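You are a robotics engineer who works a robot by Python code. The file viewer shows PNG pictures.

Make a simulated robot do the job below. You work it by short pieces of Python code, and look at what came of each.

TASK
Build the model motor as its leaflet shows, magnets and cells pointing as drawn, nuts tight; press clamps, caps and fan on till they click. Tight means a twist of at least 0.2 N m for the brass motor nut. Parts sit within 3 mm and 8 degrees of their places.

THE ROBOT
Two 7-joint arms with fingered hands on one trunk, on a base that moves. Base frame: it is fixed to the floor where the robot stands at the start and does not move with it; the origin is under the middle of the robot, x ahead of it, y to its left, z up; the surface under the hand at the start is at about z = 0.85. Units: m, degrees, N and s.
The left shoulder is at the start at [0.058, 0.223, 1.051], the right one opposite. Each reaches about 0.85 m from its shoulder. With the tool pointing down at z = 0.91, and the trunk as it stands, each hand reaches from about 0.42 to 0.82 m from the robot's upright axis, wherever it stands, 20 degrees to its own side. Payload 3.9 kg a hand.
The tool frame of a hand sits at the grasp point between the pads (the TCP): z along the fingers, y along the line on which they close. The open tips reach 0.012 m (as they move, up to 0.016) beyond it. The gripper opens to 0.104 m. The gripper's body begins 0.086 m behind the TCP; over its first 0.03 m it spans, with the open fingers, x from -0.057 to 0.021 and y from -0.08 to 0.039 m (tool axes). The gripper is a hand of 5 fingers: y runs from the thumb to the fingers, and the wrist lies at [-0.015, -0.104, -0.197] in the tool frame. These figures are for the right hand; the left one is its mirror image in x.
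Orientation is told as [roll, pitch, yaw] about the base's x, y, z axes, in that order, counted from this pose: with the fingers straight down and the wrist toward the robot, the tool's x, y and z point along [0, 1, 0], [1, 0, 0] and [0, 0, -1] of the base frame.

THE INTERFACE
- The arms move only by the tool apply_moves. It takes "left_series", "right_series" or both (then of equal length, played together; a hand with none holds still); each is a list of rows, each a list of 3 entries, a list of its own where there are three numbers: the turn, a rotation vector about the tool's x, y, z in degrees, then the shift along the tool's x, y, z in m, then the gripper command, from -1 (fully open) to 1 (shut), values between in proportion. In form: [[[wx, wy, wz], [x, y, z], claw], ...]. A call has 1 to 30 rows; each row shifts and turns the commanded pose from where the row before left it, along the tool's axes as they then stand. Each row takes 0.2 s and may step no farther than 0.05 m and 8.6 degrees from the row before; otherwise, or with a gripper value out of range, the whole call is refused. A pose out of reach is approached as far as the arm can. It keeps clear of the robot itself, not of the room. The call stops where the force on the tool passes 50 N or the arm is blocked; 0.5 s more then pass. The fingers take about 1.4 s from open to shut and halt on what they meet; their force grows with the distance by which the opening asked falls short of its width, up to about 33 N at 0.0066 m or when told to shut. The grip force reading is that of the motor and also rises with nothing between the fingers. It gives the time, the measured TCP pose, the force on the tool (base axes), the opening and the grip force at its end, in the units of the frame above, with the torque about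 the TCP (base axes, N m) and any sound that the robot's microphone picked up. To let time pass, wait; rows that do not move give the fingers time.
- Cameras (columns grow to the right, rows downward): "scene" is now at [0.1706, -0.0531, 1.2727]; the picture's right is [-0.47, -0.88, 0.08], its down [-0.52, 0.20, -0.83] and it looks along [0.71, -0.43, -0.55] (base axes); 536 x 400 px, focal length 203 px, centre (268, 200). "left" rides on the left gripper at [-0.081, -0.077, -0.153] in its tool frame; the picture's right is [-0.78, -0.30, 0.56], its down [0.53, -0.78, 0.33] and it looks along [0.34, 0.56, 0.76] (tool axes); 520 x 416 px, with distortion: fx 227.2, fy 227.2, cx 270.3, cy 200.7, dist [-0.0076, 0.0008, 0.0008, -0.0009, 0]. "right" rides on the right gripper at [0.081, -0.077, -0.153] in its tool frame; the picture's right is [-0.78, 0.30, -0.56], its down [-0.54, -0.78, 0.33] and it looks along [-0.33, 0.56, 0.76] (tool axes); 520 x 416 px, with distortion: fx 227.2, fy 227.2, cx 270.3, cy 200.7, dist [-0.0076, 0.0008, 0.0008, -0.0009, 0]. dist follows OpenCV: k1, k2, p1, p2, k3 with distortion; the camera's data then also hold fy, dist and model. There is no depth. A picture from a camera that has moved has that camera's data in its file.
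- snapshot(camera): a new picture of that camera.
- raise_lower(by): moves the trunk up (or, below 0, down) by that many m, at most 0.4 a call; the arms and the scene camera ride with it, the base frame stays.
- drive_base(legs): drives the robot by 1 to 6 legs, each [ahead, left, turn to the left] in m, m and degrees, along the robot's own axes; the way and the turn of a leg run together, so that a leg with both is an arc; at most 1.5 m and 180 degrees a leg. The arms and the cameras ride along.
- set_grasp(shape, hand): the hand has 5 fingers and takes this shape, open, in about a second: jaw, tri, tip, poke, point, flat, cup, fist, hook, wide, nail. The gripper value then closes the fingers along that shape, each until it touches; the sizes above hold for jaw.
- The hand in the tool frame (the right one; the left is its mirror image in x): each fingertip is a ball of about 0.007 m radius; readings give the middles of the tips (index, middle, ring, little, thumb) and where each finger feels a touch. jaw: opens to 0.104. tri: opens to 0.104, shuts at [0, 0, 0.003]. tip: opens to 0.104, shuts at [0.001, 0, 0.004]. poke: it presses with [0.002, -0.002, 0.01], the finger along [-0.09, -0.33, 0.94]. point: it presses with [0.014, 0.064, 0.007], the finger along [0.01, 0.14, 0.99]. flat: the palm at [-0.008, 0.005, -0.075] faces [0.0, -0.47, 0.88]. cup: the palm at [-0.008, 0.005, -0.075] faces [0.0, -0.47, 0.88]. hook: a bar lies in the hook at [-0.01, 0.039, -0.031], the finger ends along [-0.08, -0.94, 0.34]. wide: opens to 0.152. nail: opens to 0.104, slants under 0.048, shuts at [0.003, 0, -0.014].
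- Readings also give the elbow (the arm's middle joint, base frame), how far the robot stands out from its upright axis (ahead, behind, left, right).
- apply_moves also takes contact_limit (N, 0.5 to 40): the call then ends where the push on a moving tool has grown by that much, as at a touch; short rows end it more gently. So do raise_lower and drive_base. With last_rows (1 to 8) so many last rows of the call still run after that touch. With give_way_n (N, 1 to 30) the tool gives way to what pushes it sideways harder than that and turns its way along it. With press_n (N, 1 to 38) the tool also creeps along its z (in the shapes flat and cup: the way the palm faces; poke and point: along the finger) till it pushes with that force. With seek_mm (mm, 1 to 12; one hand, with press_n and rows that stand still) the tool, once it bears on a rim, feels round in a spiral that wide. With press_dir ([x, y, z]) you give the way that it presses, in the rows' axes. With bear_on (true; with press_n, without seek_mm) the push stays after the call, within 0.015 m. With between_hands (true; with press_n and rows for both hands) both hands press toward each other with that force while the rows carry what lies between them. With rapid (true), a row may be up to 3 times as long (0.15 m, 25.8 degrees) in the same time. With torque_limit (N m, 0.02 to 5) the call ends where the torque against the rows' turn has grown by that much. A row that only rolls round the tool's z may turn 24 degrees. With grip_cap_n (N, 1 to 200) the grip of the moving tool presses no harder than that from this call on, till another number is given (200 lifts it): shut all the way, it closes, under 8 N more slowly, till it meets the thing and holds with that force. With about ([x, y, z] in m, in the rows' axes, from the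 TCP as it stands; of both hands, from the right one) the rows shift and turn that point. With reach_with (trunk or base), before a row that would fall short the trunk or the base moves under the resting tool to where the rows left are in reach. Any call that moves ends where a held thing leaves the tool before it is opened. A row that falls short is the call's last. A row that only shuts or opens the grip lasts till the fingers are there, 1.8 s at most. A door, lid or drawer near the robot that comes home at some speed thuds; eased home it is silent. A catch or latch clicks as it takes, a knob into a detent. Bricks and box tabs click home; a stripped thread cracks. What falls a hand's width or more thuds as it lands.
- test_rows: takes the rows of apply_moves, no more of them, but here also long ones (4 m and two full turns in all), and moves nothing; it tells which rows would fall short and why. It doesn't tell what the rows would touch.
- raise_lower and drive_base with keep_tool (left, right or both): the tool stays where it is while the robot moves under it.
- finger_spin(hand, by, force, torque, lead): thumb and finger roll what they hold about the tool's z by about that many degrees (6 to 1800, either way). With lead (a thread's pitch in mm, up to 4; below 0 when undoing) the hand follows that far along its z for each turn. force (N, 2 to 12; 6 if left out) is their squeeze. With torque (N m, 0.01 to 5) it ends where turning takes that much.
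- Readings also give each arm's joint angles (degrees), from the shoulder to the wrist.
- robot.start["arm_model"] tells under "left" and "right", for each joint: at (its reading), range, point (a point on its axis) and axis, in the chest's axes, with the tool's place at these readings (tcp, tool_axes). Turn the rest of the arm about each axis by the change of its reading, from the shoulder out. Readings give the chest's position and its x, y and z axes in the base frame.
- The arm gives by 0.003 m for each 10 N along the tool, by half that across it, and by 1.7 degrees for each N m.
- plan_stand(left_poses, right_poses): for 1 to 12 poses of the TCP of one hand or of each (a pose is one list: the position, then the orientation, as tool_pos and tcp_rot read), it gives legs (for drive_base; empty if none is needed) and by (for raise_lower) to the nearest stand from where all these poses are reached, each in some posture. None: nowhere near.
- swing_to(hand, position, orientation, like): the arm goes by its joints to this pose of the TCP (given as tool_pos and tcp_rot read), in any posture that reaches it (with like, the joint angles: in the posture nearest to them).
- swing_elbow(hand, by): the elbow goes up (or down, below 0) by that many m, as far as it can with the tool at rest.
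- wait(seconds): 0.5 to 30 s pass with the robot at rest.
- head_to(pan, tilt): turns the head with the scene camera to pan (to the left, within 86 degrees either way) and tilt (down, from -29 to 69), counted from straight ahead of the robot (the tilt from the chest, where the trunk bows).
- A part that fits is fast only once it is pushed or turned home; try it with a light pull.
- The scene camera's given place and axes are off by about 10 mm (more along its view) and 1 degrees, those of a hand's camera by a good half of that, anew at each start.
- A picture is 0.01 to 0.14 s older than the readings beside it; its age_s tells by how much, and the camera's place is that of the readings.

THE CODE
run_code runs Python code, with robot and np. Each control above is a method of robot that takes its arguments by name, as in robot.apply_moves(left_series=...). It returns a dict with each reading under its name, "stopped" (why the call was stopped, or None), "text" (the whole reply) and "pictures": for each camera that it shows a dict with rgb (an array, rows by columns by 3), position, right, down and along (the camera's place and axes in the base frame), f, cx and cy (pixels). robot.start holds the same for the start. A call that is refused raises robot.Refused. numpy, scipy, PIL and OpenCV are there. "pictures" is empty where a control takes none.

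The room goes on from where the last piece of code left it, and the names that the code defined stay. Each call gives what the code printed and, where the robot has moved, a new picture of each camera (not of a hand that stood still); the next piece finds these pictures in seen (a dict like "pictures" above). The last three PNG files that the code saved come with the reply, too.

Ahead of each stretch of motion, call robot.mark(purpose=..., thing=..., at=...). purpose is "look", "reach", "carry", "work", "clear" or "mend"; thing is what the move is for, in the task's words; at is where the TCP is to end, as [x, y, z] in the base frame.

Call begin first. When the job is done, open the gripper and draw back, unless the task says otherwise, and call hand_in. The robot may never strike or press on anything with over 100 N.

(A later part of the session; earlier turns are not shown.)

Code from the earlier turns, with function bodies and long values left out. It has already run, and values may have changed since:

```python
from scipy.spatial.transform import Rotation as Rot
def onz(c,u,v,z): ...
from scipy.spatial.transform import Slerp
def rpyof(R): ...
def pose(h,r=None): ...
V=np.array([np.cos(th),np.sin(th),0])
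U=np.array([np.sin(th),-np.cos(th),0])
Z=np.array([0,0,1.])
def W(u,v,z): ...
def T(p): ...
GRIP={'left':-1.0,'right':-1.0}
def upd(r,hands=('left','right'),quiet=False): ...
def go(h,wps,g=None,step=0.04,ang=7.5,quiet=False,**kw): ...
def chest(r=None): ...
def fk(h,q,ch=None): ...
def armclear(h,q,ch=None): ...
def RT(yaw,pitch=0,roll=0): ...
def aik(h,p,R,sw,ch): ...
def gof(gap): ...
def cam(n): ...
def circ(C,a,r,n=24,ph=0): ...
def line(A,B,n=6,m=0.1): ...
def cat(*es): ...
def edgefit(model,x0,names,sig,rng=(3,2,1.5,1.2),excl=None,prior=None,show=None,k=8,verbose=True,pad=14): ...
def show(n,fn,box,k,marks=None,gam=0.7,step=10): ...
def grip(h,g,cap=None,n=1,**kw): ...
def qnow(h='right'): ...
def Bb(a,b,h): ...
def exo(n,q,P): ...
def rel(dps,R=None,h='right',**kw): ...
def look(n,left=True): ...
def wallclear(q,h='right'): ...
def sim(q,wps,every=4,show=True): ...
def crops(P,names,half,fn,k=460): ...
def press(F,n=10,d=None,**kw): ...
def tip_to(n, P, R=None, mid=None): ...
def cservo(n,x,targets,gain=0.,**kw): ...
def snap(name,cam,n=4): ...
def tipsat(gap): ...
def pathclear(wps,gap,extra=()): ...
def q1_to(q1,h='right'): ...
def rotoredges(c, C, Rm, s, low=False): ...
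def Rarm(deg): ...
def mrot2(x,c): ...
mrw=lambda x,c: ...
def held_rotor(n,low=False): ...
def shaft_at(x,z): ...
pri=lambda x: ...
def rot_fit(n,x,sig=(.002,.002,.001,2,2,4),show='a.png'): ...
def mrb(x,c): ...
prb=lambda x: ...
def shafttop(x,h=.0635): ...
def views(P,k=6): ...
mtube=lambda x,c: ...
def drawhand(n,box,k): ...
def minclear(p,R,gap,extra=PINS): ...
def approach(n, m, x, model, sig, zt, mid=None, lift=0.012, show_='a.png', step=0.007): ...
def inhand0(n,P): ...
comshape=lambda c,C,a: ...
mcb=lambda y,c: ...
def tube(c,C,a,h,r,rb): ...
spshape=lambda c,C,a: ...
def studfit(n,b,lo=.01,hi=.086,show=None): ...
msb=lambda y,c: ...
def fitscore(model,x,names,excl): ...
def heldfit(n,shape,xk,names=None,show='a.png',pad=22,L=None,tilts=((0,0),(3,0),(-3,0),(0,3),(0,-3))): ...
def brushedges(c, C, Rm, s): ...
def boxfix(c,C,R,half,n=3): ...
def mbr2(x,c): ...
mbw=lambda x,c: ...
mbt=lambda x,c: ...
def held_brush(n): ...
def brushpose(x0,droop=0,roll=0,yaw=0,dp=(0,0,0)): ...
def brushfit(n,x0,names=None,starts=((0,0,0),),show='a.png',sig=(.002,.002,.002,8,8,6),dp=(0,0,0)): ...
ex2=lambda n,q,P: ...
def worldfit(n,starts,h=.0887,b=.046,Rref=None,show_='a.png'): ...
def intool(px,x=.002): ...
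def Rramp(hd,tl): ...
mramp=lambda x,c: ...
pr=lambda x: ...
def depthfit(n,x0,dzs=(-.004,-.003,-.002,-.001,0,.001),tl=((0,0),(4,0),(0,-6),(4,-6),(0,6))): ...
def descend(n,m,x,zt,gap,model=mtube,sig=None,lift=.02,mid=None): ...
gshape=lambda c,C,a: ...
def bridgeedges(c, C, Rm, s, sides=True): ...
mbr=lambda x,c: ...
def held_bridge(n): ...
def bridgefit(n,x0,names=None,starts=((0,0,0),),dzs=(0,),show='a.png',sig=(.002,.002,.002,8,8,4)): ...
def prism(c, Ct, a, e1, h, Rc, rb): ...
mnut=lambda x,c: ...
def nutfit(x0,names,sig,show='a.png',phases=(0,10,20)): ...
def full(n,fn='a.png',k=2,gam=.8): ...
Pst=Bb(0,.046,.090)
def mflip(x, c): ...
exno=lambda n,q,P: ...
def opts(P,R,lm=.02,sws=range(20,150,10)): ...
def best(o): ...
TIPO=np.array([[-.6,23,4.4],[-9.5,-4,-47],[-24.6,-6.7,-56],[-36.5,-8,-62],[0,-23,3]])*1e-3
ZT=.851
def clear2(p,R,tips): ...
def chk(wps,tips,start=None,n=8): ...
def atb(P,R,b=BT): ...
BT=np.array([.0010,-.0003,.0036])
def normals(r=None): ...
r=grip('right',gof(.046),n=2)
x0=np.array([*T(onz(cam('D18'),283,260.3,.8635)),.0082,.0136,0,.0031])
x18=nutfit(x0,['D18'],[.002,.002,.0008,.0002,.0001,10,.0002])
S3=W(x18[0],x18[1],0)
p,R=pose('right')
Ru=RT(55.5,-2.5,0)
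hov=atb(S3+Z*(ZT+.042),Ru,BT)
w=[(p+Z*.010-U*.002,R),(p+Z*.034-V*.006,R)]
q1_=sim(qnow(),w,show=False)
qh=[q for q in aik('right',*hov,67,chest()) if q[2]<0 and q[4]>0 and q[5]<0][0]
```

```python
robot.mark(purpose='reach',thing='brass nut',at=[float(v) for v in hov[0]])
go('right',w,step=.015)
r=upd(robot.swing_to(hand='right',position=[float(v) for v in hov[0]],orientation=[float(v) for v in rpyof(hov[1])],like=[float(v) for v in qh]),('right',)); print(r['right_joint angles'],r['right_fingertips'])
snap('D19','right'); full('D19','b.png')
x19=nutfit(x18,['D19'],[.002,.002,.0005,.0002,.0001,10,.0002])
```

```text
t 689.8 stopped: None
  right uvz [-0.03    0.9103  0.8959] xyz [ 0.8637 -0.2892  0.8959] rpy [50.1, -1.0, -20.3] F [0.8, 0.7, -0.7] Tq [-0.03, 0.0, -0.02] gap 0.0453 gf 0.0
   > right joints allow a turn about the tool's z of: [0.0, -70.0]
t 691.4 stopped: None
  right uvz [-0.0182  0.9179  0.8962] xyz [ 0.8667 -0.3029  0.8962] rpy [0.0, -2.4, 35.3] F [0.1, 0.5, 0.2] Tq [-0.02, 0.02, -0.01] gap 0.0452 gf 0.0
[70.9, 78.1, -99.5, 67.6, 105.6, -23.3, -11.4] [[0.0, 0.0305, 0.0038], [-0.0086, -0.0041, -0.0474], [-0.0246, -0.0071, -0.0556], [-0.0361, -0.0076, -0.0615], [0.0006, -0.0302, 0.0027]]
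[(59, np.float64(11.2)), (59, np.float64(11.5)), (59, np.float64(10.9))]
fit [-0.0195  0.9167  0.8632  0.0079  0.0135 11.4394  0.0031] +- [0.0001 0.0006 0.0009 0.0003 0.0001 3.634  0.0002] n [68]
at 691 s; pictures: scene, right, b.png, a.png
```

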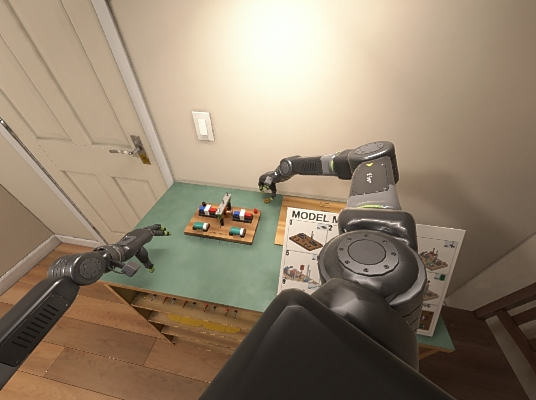

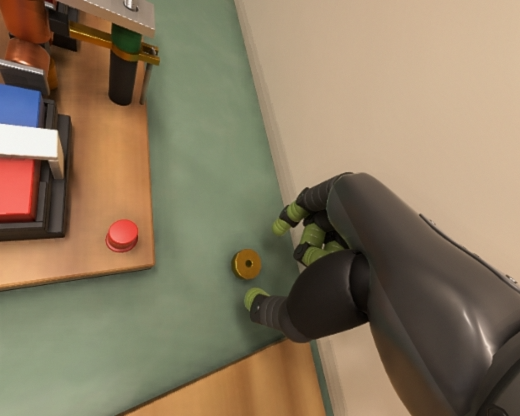

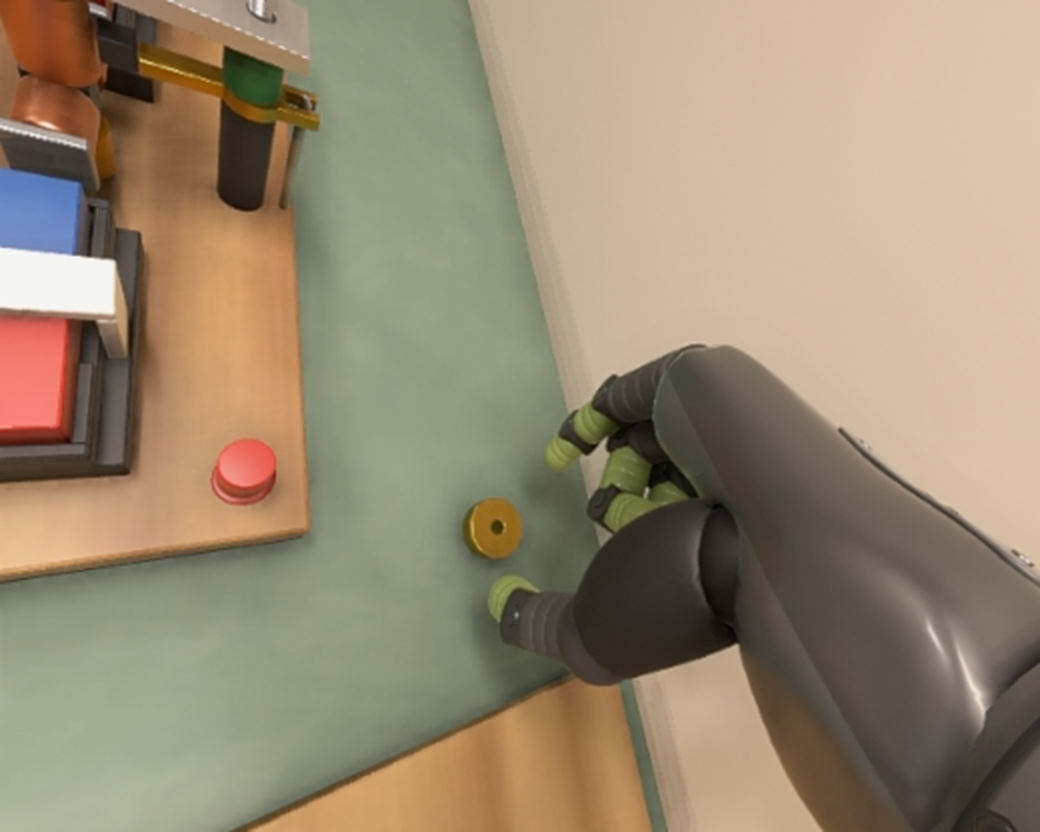

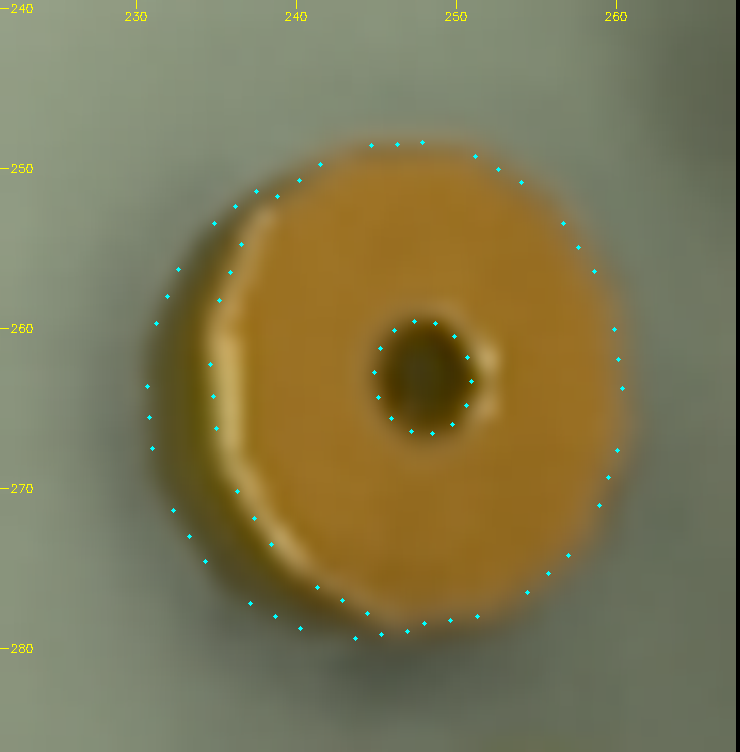

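```python
R=pose('right')[1]; BT=np.array([.0003,-.0003,.0036])
p1=tip_to('D19',W(x19[0],x19[1],.8598),mid=BT)
robot.mark(purpose='reach',thing='brass nut',at=[float(v) for v in p1])
go('right',[(p1+Z*.008,R)],g=gof(.035),step=.007)
r=go('right',[(p1-Z*.0025,R)],step=.002,contact_limit=1.8); print(r['right_fingertips'])
snap('D20','right'); c=cam('D20')
x20=edgefit(mnut,x19,['D20'],[.002,.002,.0007,.0002,.0001,4,.0001],excl=exo,show='a.png',pad=25)
print('nut top in tool',(1e3*c['R'].T@(W(*x20[:3])-c['p'])).round(1))
```

```text
t 693.1 stopped: None
  right uvz [-0.0202  0.9172  0.8708] xyz [ 0.8667 -0.3008  0.8708] rpy [0.1, -2.3, 35.2] F [0.3, 0.2, 0.5] Tq [0.01, -0.03, 0.03] gap 0.0368 gf 0.1
   > right joints allow a turn about the tool's z of: [0.0, 0.0]
t 695.2 stopped: stopped in row 7 (right hand): the force on the tool changed by as much as was asked; the commanded pose now lies on the row's line, as far along as the tool got
  right uvz [-0.0199  0.9172  0.862 ] xyz [ 0.8666 -0.3011  0.862 ] rpy [0.1, -2.3, 35.2] F [-0.7, 1.1, 0.9] Tq [-0.01, 0.02, 0.06] gap 0.0372 gf 0.0
   > right_touch: [-, -, -, -, [0.0037, -0.0286, 0.0125]]
   > right joints allow a turn about the tool's z of: [0.0, 0.0]
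   > stopped in row 7 (right hand): the force on the tool changed by as much as was asked; the commanded pose now lies on the row's line, as far along as the tool got
[[0.0008, 0.0251, 0.004], [-0.0086, -0.0041, -0.0474], [-0.0246, -0.0071, -0.0556], [-0.0363, -0.0072, -0.0613], [0.0001, -0.0256, 0.0032]]
fit [-0.0195  0.9158  0.8633  0.0078  0.0136  9.2653  0.0031] +- [0.0001 0.0008 0.0012 0.0003 0.0001 3.355  0.0001] n [65]
nut top in tool [ 1.  -1.  -1.4]
at 695 s; pictures: scene, right, a.png
```

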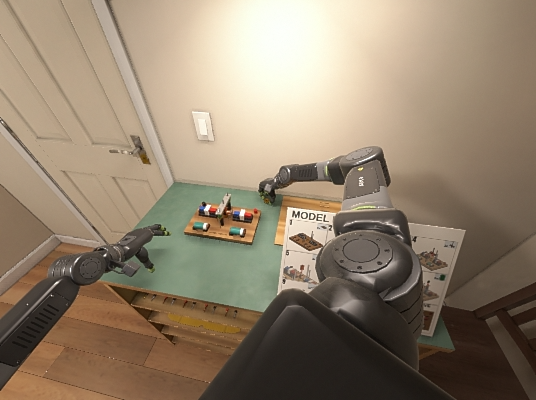

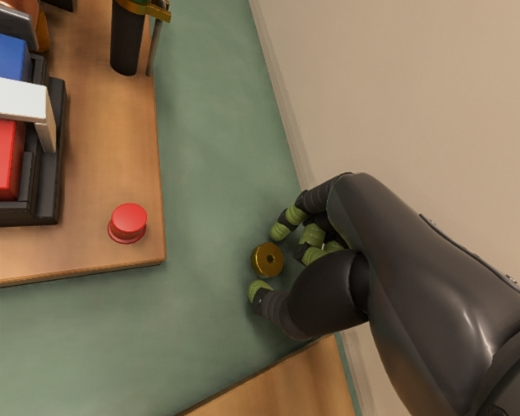

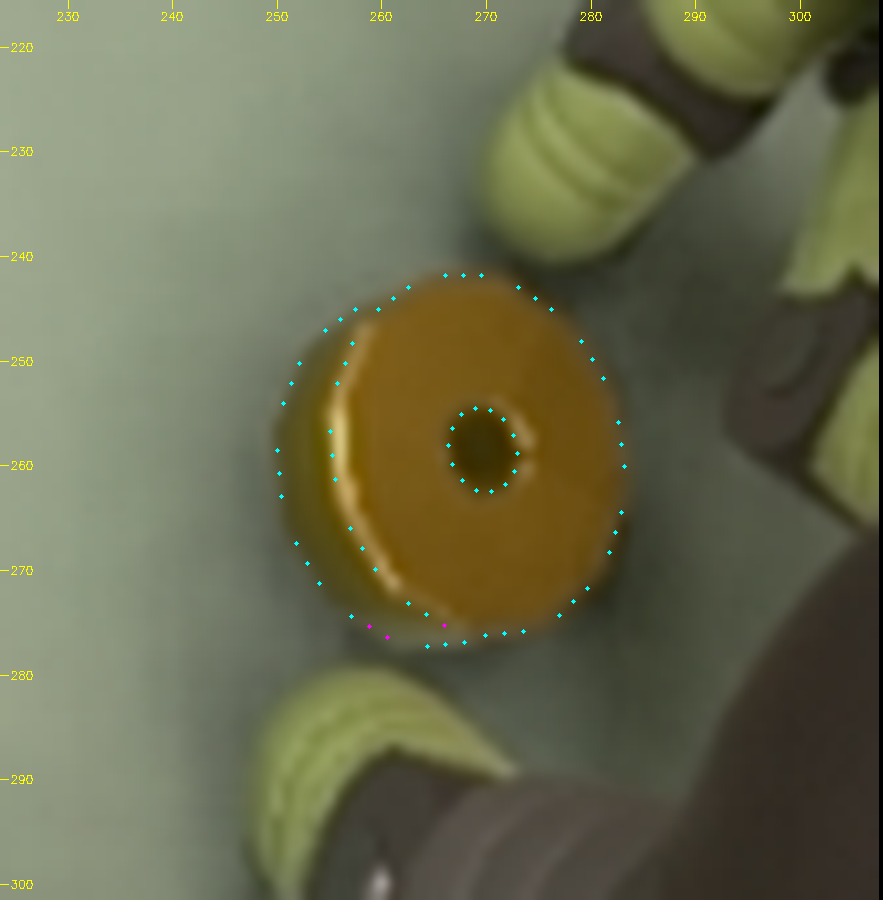

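```python
GRIP['right']=1; r=press(1.2,9,grip_cap_n=3.5); print(r['right_fingertips']); normals()
snap('D21','right')
if r['right_gripper_force']>2.5:
    robot.mark(purpose='carry',thing='brass nut',at=[float(v) for v in Pst+Z*.024])
    r=rel(Z*.010,step=.003); normals(); snap('D22','right')
    show('D21','a.png',(235,220,305,300),10); show('D22','b.png',(235,220,305,300),10)
```

```text
t 698.5 stopped: None
  right uvz [-0.0196  0.917   0.8619] xyz [ 0.8663 -0.3013  0.8619] rpy [0.1, -2.4, 35.0] F [0.0, -0.2, 2.0] Tq [-0.02, 0.02, 0.04] gap 0.022 gf 3.8
   > left_mean force: [0.04, 0.09, 0.32]
   > right_mean force: [-0.13, 0.3, 1.59]
   > right_touch: [[0.0013, 0.0127, 0.0046], -, -, -, [0.0012, -0.0147, 0.0064]]
   > right joints allow a turn about the tool's z of: [0.0, 0.0]
[[-0.0002, 0.0188, 0.0031], [-0.0081, -0.0035, -0.0528], [-0.025, -0.0062, -0.0612], [-0.0356, -0.0073, -0.0677], [-0.0001, -0.0175, 0.0028]]
  finger 0 touch-tip tool [ 1.5 -6.1  1.5] uvz [ 4.1 -4.7 -1.8]
  finger 4 touch-tip tool [1.3 2.8 3.6] uvz [-3.2  0.6 -3.5]
t 699.8 stopped: None
  right uvz [-0.0194  0.9167  0.8715] xyz [ 0.866  -0.3014  0.8715] rpy [0.0, -2.5, 35.2] F [-0.3, 0.3, -0.1] Tq [-0.03, 0.0, 0.0] gap 0.0218 gf 3.5
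   > right_touch: [[0.0015, 0.0121, 0.0044], -, -, -, [-0.0009, -0.0121, 0.0031]]
   > right joints allow a turn about the tool's z of: [0.0, 0.0]
  finger 0 touch-tip tool [ 1.7 -6.7  1.3] uvz [ 4.5 -5.2 -1.6]
  finger 4 touch-tip tool [-0.8  5.4  0.3] uvz [-4.   3.7 -0.1]
at 700 s; pictures: scene, right, a.png, b.png
```

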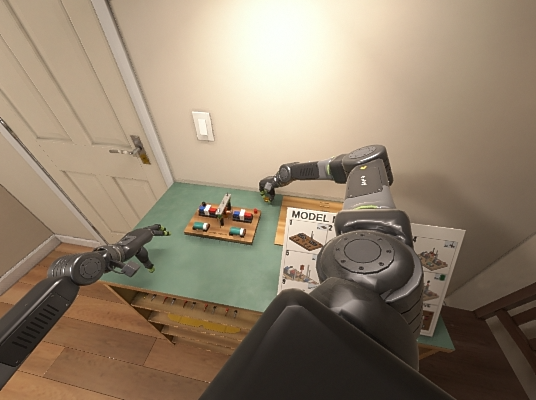

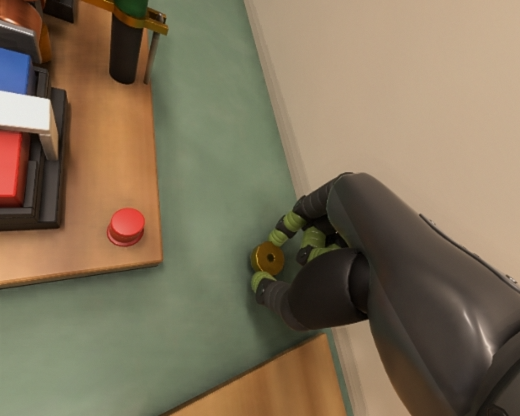

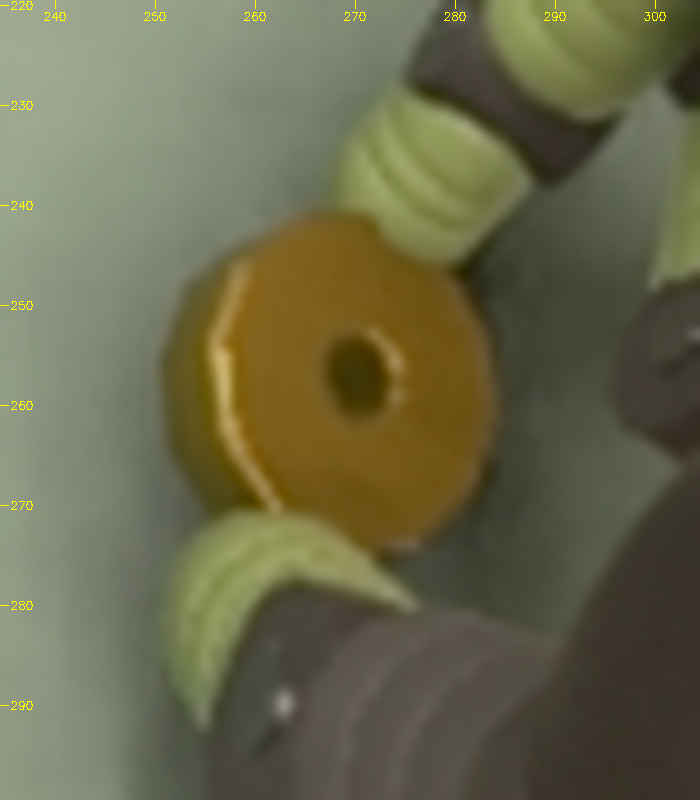

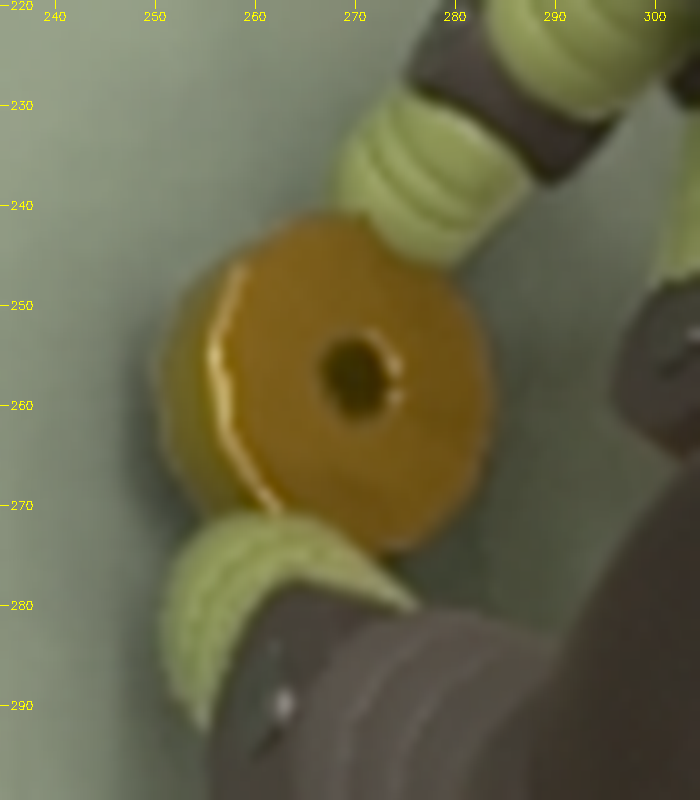

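```python
p,R=pose('right'); Rs=Rot.from_rotvec(Z*np.radians(90-55.5)).as_matrix()@R; sl=Slerp([0,1],Rot.from_matrix([R,Rs]))
NB=np.array([.0003,-.0002,.0125]) # middle of the nut's underside in the tool
tgt=Pst+Z*.011-Rs@NB
wps=[(W(-.03,.91,.905),sl(.1).as_matrix()),(W(-.07,.89,.955),sl(.4).as_matrix()),(W(-.125,.855,.988),sl(.8).as_matrix()),(tgt+(U+V)*.008+Z*.002,Rs),(tgt,Rs)]
q=sim(qnow(),wps,every=3); chk(wps,TIPO*[1,.82,1],None,8); print(T(tgt))
assert armclear('right',q)>.03
robot.mark(purpose='carry',thing='brass nut',at=[float(v) for v in tgt])
r=go('right',wps,step=.016,ang=4); print(r['right_joint angles']); normals()
look('D23'); full('D23','a.png'); crops(Pst+Z*.008,['D23','D23l'],.03,'b.png',k=600)
```

```text
[-0.023  0.914  0.887] yaw   57 [ 68  77 -98  66 108 -22 -15] sw 67 leaf 56 wall 28
   [-0.064  0.893  0.947] yaw   68 [ 75  77 -94  69 108 -34 -23] sw 76 leaf 66 wall 47
   [-0.121  0.858  0.986] yaw   82 [ 79  71 -90  68 112 -44 -34] sw 83 leaf 69 wall 83
   [-0.164  0.82   0.986] yaw   90 [ 79  66 -90  68 112 -45 -37] sw 84 leaf 66 wall 110
   err 0.0001 min leaf 56 wall 28 margin 49 end [ 79  66 -90  68 112 -45 -37] sw 84
     [-0.025  0.913  0.889] {}
     [-0.038  0.906  0.916] {}
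     [-0.059  0.896  0.941] {}
     [-0.082  0.882  0.962] {}
     [-0.108  0.866  0.978] {}
     [-0.133  0.848  0.988] {'frame': (10, 0)}
     [-0.154  0.829  0.988] {'frame': (9, 0)}
     [-0.164  0.82   0.986] {'frame': (6, 12)}
[-0.1636  0.82    0.9862]
t 703.4 stopped: None
  right uvz [-0.1651  0.8185  0.9872] xyz [ 0.8247 -0.1306  0.9872] rpy [0.1, -2.4, 69.6] F [0.7, -0.5, -0.5] Tq [0.01, 0.0, -0.02] gap 0.0218 gf 3.7
   > right_touch: [[0.0006, 0.0129, 0.0039], -, -, -, [-0.0012, -0.012, 0.0031]]
   > right joints allow a turn about the tool's z of: [170.0, -40.0]
[79.0, 66.8, -88.5, 69.0, 111.1, -45.7, -35.8]
  finger 0 touch-tip tool [ 0.8 -5.9  0.8] uvz [ 5.9 -0.8 -1. ]
  finger 4 touch-tip tool [-1.1  5.5  0.3] uvz [-5.5  1.1 -0.1]
  locate D23 rot [0.01 0.01 0.22] shift mm [ 0.03 -0.02 -0.25] n 237 score 155 med|r| 0.25
  locate D23l rot [-0.09  0.03  0.08] shift mm [0.15 0.42 1.14] n 244 score 168 med|r| 0.21
at 703 s; pictures: scene, right, a.png, b.png
```

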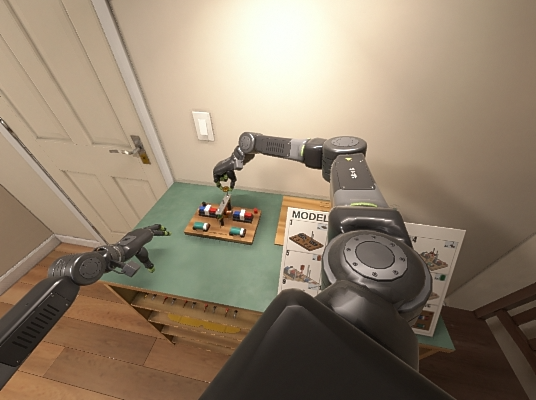

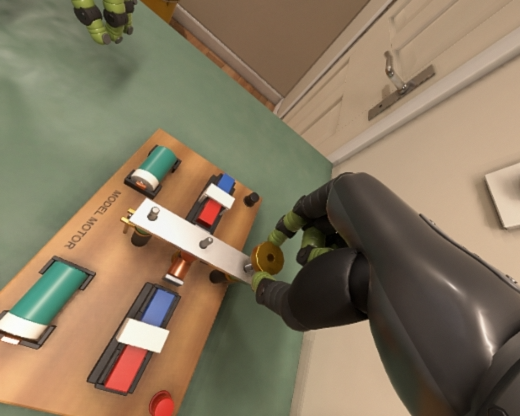

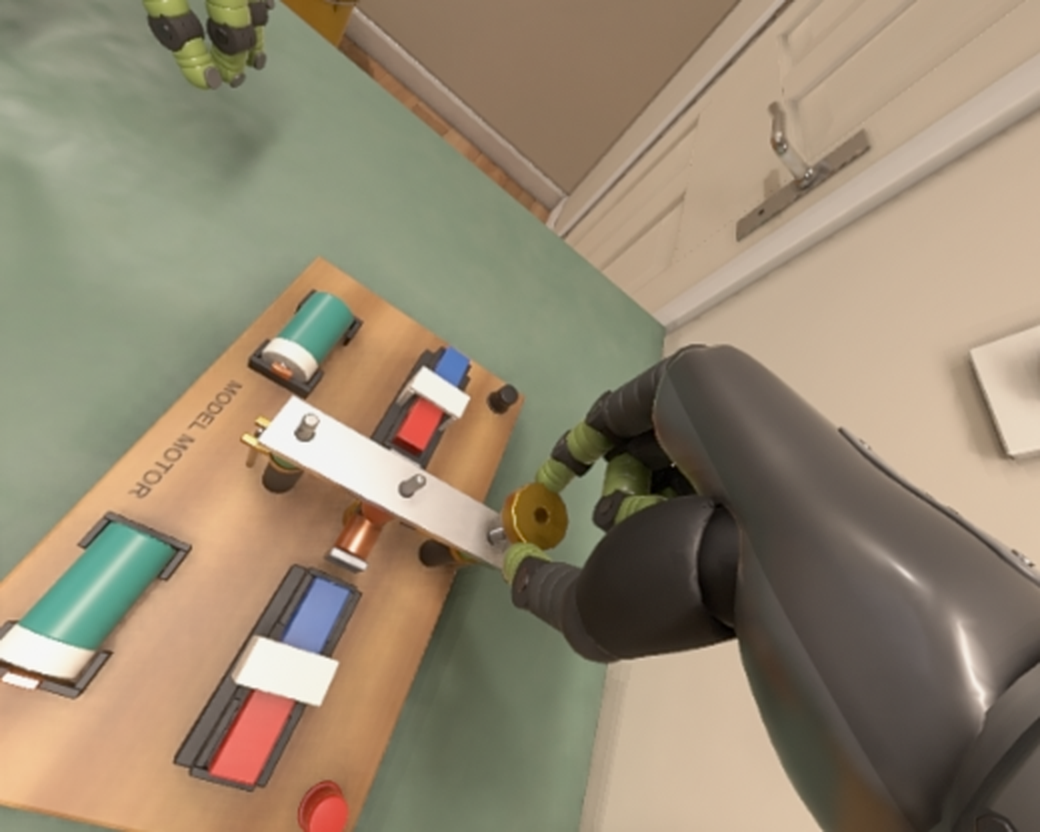

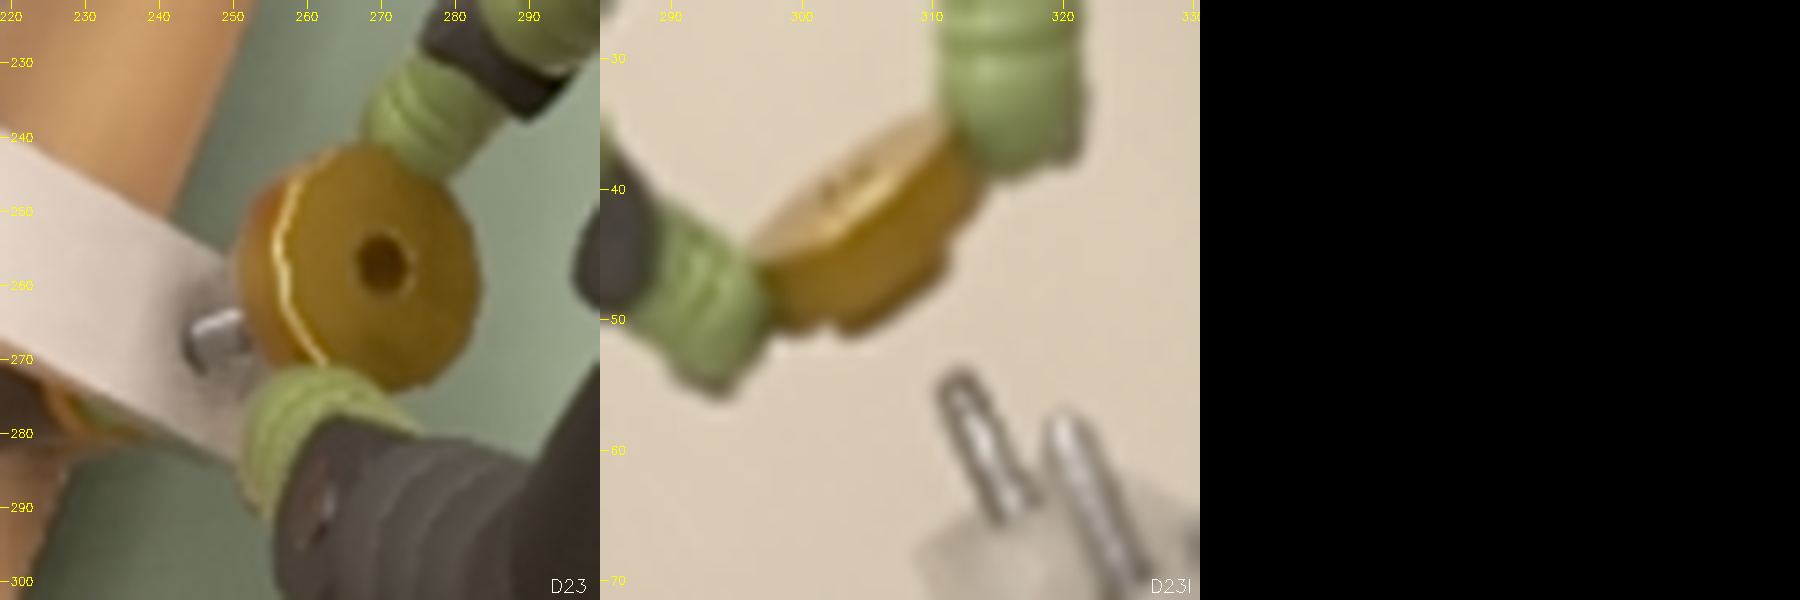

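```python
NH=.0122
def mkn(n,ph=15.):
    Rn=cam(n)['R']
    def shape(c,C,a):
        e=Rn@np.array([np.cos(np.radians(ph)),np.sin(np.radians(ph)),0]); e=e-a*(e@a); e/=np.linalg.norm(e)
        A=prism(c,C+a*NH,a,e,.0081,.01355,.0031); o=c['position']; low=abs((o-C)@a)<.4*np.linalg.norm(o-C)
        P,Tn=circ(C,a,.0071,24); fr=(((o-P)*(P-C)).sum(1)>.3*.0071*np.linalg.norm(o-C))&low
        s=np.cross(a,o-C); s/=np.linalg.norm(s); es=[A,(P,Tn,fr)]
        for sg in (1,-1):
            P,Tn=line(C+sg*s*.0071+a*.0006,C+sg*s*.0071+a*.002,2); es.append((P,Tn,np.full(2,low)))
        return cat(*es)
    return shape
xk=heldfit('D23',mkn('D23'),[.0003,-.0002,.0122,2.4,0],tilts=((0,0),(-4.8,0)),pad=12)
sb=studfit('D23',.046,lo=.076,hi=.088); sf=studfit('D23',-.046,lo=.076,hi=.088)
```

```text
fit [-0.0004  0.0002  0.0126  2.7505 -1.9759] +- [0.0002 0.0003 0.0002 1.0858 0.8672] n [43, 60]
  score 82
  part base at [ -1.8  45.2 101.7] mm; leans (a,b) [-0.4 -1.9]
  stud [ 0.37 46.08  2.82]
  stud [ -0.78 -46.03   2.71]
at 703 s; pictures: a.png
```

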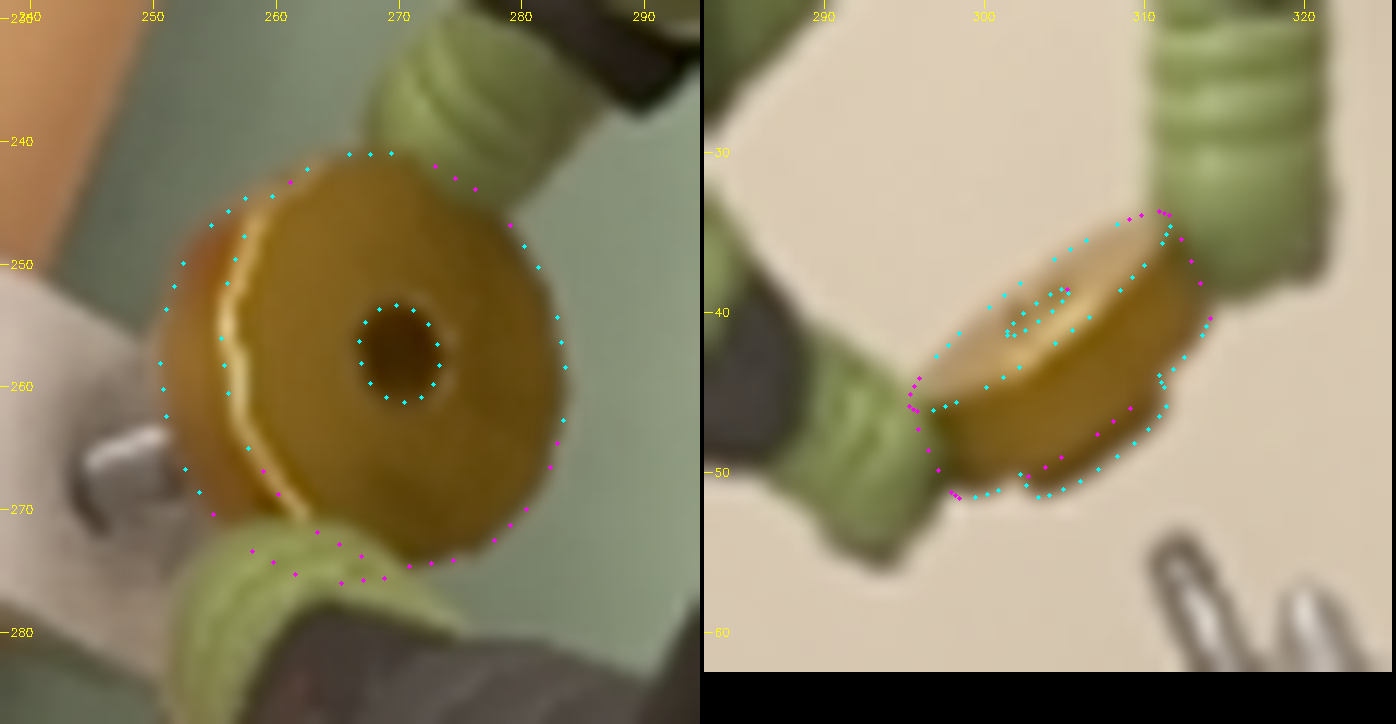

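```python
r=cservo('D23',xk,[Bb(.0002,.046,.0935)],gain=.5,step=.004,contact_limit=2.)
look('D24'); xk=heldfit('D24',mkn('D24'),xk,tilts=((0,0),),pad=12); sb=studfit('D24',.046,lo=.076,hi=.088)
```

```text
t 704.6 stopped: None
  right uvz [-0.162   0.8203  0.9784] xyz [ 0.8253 -0.1341  0.9784] rpy [0.8, -2.8, 69.8] F [0.0, 0.6, -0.1] Tq [0.03, -0.01, 0.03] gap 0.0218 gf 3.3
   > right_touch: [[0.0006, 0.0132, 0.0042], -, -, -, [-0.0012, -0.0119, 0.0033]]
   > right joints allow a turn about the tool's z of: [160.0, -40.0]
  locate D24 rot [0.06 0.01 0.1 ] shift mm [-0.83  0.83 -0.73] n 218 score 148 med|r| 0.24
  locate D24l rot [-0.09  0.04  0.09] shift mm [0.21 0.52 1.06] n 241 score 168 med|r| 0.24
fit [-0.0003 -0.0001  0.0122  3.2653 -2.1094] +- [0.0002 0.0003 0.0002 1.2077 0.8631] n [42, 58]
  score 80
  part base at [ 0.6 47.5 92.8] mm; leans (a,b) [-0.4 -1.3]
  stud [ 0.41 46.12  2.9 ]
at 705 s; pictures: scene, right, a.png
```

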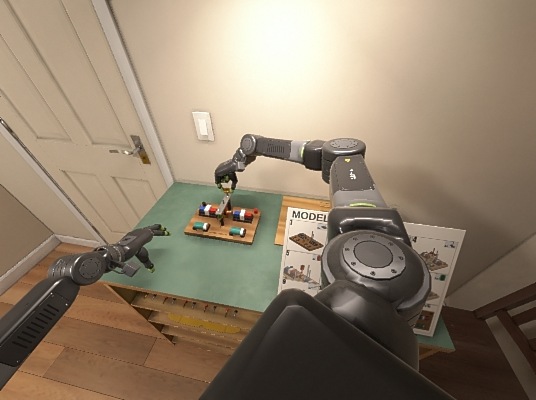

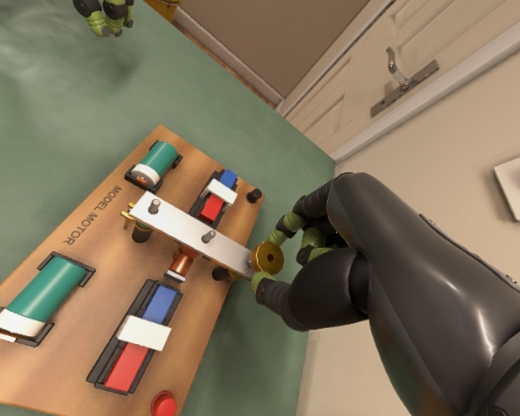

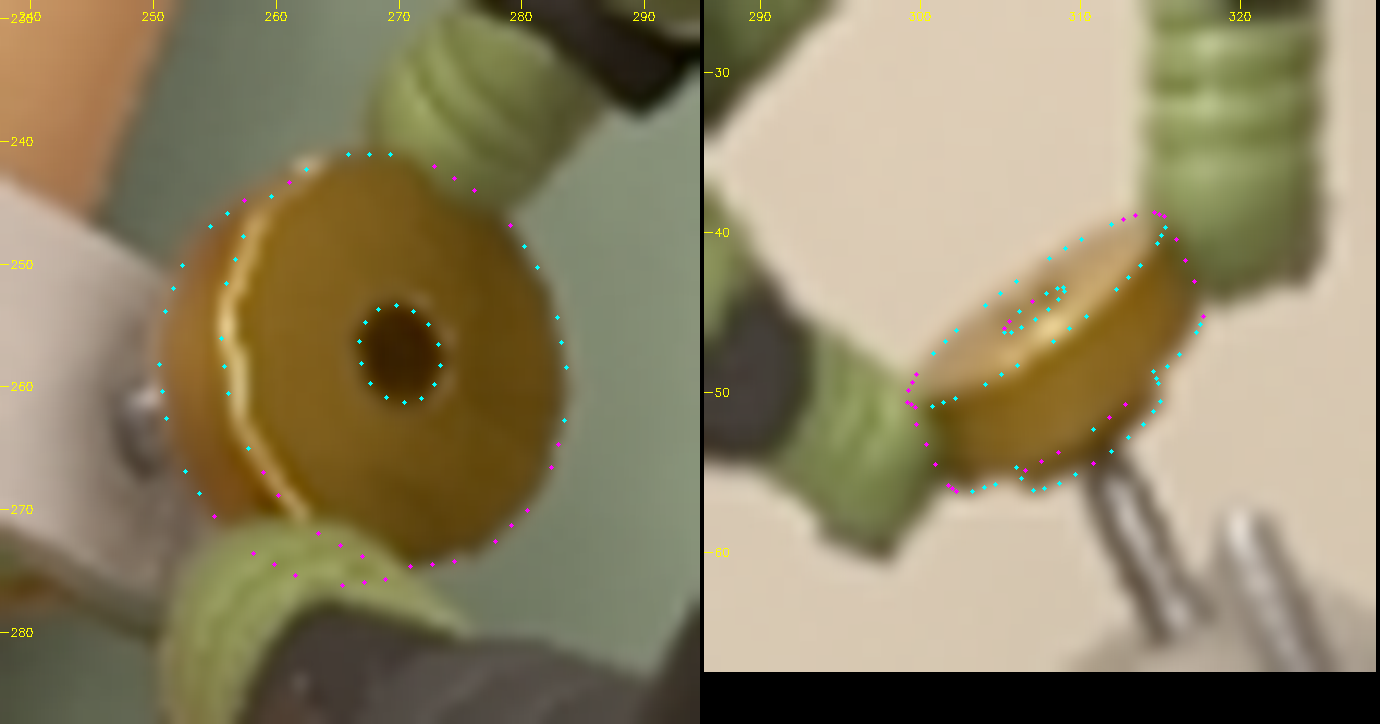

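```python
r=cservo('D24',xk,[Bb(.0003,.0461,.0915),Bb(.0003,.0461,.0735)],gain=0,step=.002,contact_limit=1.6); normals()
look('D25'); xk=heldfit('D25',mkn('D25'),xk,tilts=((0,0),),pad=22)
```

```text
t 707.3 stopped: stopped in row 11 (right hand): the force on the tool changed by as much as was asked; the commanded pose now lies on the row's line, as far along as the tool got
  right uvz [-0.1617  0.8188  0.9646] xyz [ 0.8238 -0.1339  0.9646] rpy [0.8, -2.8, 69.8] F [1.9, -0.3, 1.0] Tq [0.0, 0.0, -0.03] gap 0.0223 gf 3.5
   > right_touch: [[0.0007, 0.0124, 0.0039], -, -, -, [-0.0005, -0.0121, 0.0031]]
   > right joints allow a turn about the tool's z of: [160.0, -40.0]
   > stopped in row 11 (right hand): the force on the tool changed by as much as was asked; the commanded pose now lies on the row's line, as far along as the tool got
  finger 0 touch-tip tool [ 0.9 -6.4  0.8] uvz [ 6.4 -0.9 -1.1]
  finger 4 touch-tip tool [-0.5  6.5 -0.2] uvz [-6.5  0.5  0.5]
  locate D25 rot [0.02 0.02 0.08] shift mm [-1.66  0.34 -1.22] n 214 score 143 med|r| 0.24
  locate D25l rot [-0.06  0.02  0.08] shift mm [-0.04  0.53  0.91] n 238 score 165 med|r| 0.23
fit [-0.0014 -0.      0.012   3.8084 -2.3347] +- [0.0003 0.0003 0.0002 1.1867 0.836 ] n [40, 58]
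  score 72
  part base at [ 0.1 46.7 78.7] mm; leans (a,b) [-1.  -1.5]
at 707 s; pictures: scene, right, a.png
```

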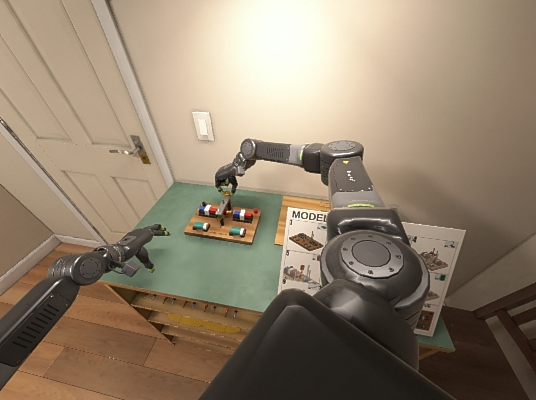

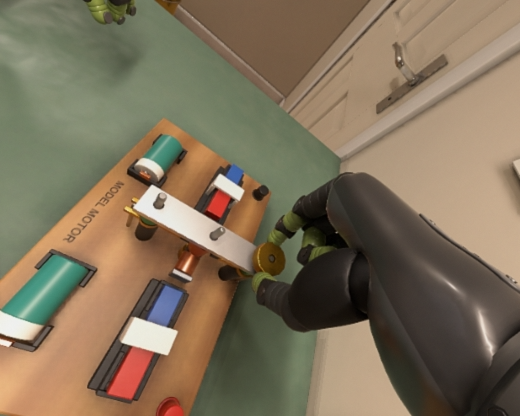

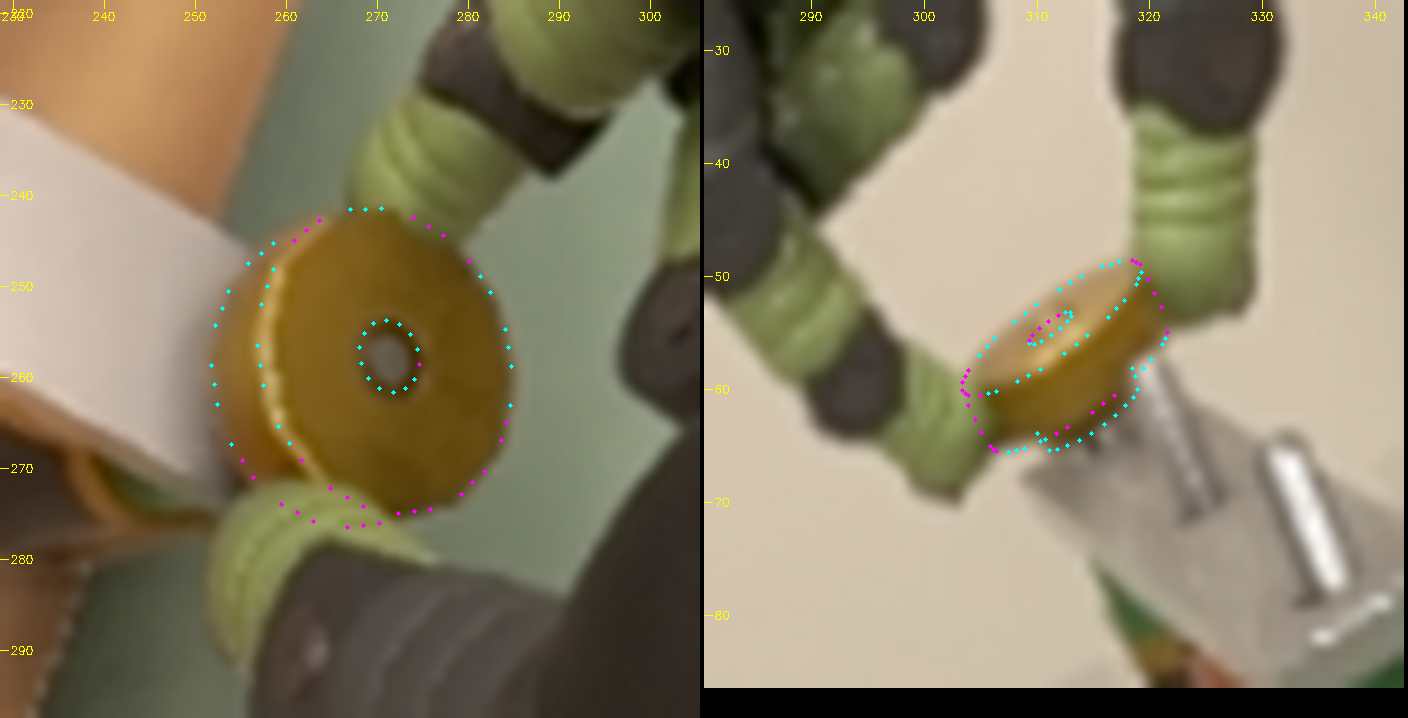

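```python
r=rel([V*.0012-U*.0002-Z*.0005,V*.0012-U*.0002-Z*.007],step=.0015,contact_limit=2.2); normals()
look('D26'); xk=heldfit('D26',mkn('D26'),xk,tilts=((0,0),),pad=22)
```

```text
t 708.7 stopped: stopped in row 4 (right hand): the force on the tool changed by as much as was asked; the commanded pose now lies on the row's line, as far along as the tool got
  right uvz [-0.1632  0.8196  0.962 ] xyz [ 0.8251 -0.1327  0.962 ] rpy [0.8, -2.8, 69.8] F [-1.1, -0.8, 0.2] Tq [0.0, 0.01, 0.0] gap 0.0223 gf 3.6
   > right_touch: [[0.0007, 0.0115, 0.0043], -, -, -, [-0.0002, -0.0123, 0.0034]]
   > right joints allow a turn about the tool's z of: [160.0, -40.0]
   > stopped in row 4 (right hand): the force on the tool changed by as much as was asked; the commanded pose now lies on the row's line, as far along as the tool got
  finger 0 touch-tip tool [ 0.9 -7.3  1.2] uvz [ 7.2 -0.9 -1.5]
  finger 4 touch-tip tool [-0.8  6.5  0.5] uvz [-6.5  0.8 -0.2]
  locate D26 rot [0.05 0.02 0.09] shift mm [-0.6   0.55  0.29] n 219 score 145 med|r| 0.26
  locate D26l rot [-0.08  0.02  0.08] shift mm [0.09 0.52 0.97] n 241 score 164 med|r| 0.24
fit [-0.0003 -0.0009  0.0109  3.3704 -1.9293] +- [0.0002 0.0003 0.0002 1.0921 0.8012] n [44, 61]
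  score 76
  part base at [ 0.5 46.6 78.6] mm; leans (a,b) [-0.5 -1.1]
at 709 s; pictures: scene, a.png
```

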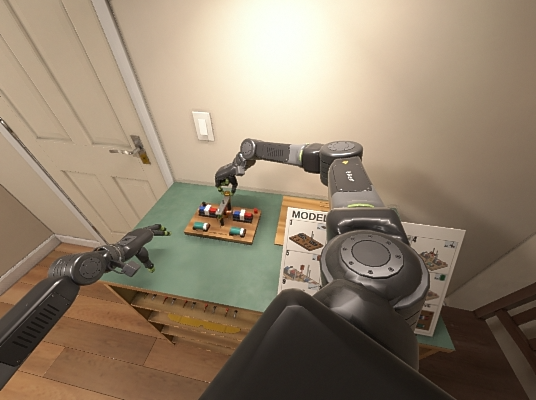

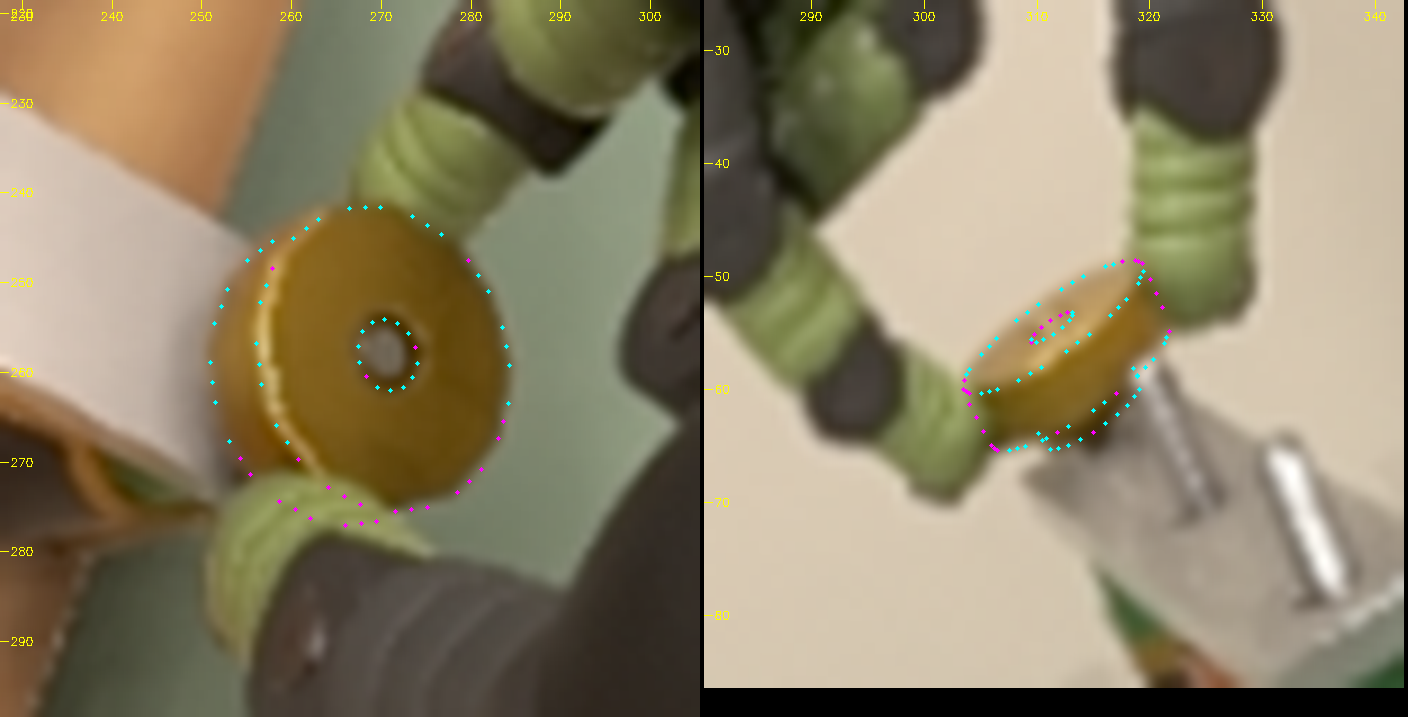

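```python
robot.mark(purpose='work',thing='brass nut',at=[float(v) for v in pose('right')[0]-Z*.005])
r=upd(robot.finger_spin(hand='right',by=360,force=5,torque=.25,lead=1.5),('right',)); print(r['text'][:700]); print(r['right_fingertips'])
look('D27'); xk=heldfit('D27',mkn('D27'),xk,tilts=((0,0),),pad=22)
```

```text
t 729.2 stopped: None
  right uvz [-0.1622  0.8199  0.9616] xyz [ 0.825  -0.1338  0.9616] rpy [0.7, -2.9, 69.6] F [-0.1, 0.1, -0.9] Tq [0.0, 0.0, -0.02] gap 0.0271 gf 0.1
   > fingers rolled: 361.0
   > strokes: 10
clock: 729.2
left_tool_pos: [0.6083, 0.0852, 0.9288]
left_tcp_rot: [-6.0, -18.0, -18.1]
left_ft_force: [0.1, -0.2, 0.9]
left_wrist_torque: [-0.02, 0.0, -0.04]
left_finger_gap: 0.1038
left_gripper_force: 0.0
left_shape: jaw
left_fingertips: [[-0.0064, 0.0587, 0.0026], [0.0117, 0.059, 0.0044], [0.0283, 0.0602, 0.0], [0.0433, 0.0567, -0.0187], [0.0006, -0.0583, 0.0018]]
left_joint angles: [63.2, 6.9, -78.5, 64.9, 78.4, -31.5, -12.3]
left_elbow: [0.1696, 0.2268, 1.1146]
right_tool_pos: [0.825, -0.1338, 0.9616]
right_tcp_rot: [0.7, -2.9, 69.6]
right_ft_force: [-0.1, 0.1, -0.9]
right_wrist_torque: [0.0, 0.0, -0.02]
right_finger_gap: 0.0271
right_gripper_force: 0.1
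right_shape: tip
right_fingertips
[[0.0071, 0.0197, 0.0037], [-0.0076, -0.0024, -0.0465], [-0.0256, -0.0059, -0.0548], [-0.0358, -0.0068, -0.0613], [-0.0078, -0.0216, 0.0026]]
  locate D27 rot [0.04 0.03 0.2 ] shift mm [-0.91  0.85 -0.57] n 224 score 145 med|r| 0.26
  locate D27l rot [-0.08  0.03  0.07] shift mm [0.21 0.54 1.14] n 239 score 166 med|r| 0.17
fit [ 0.0006 -0.0001  0.0107  2.8877 -1.854 ] +- [0.0002 0.0002 0.0002 0.8986 0.7659] n [63, 66]
  score 94
  part base at [ 0.4 46.4 77.6] mm; leans (a,b) [ 0.  -1.1]
at 729 s; pictures: scene, right, a.png
```

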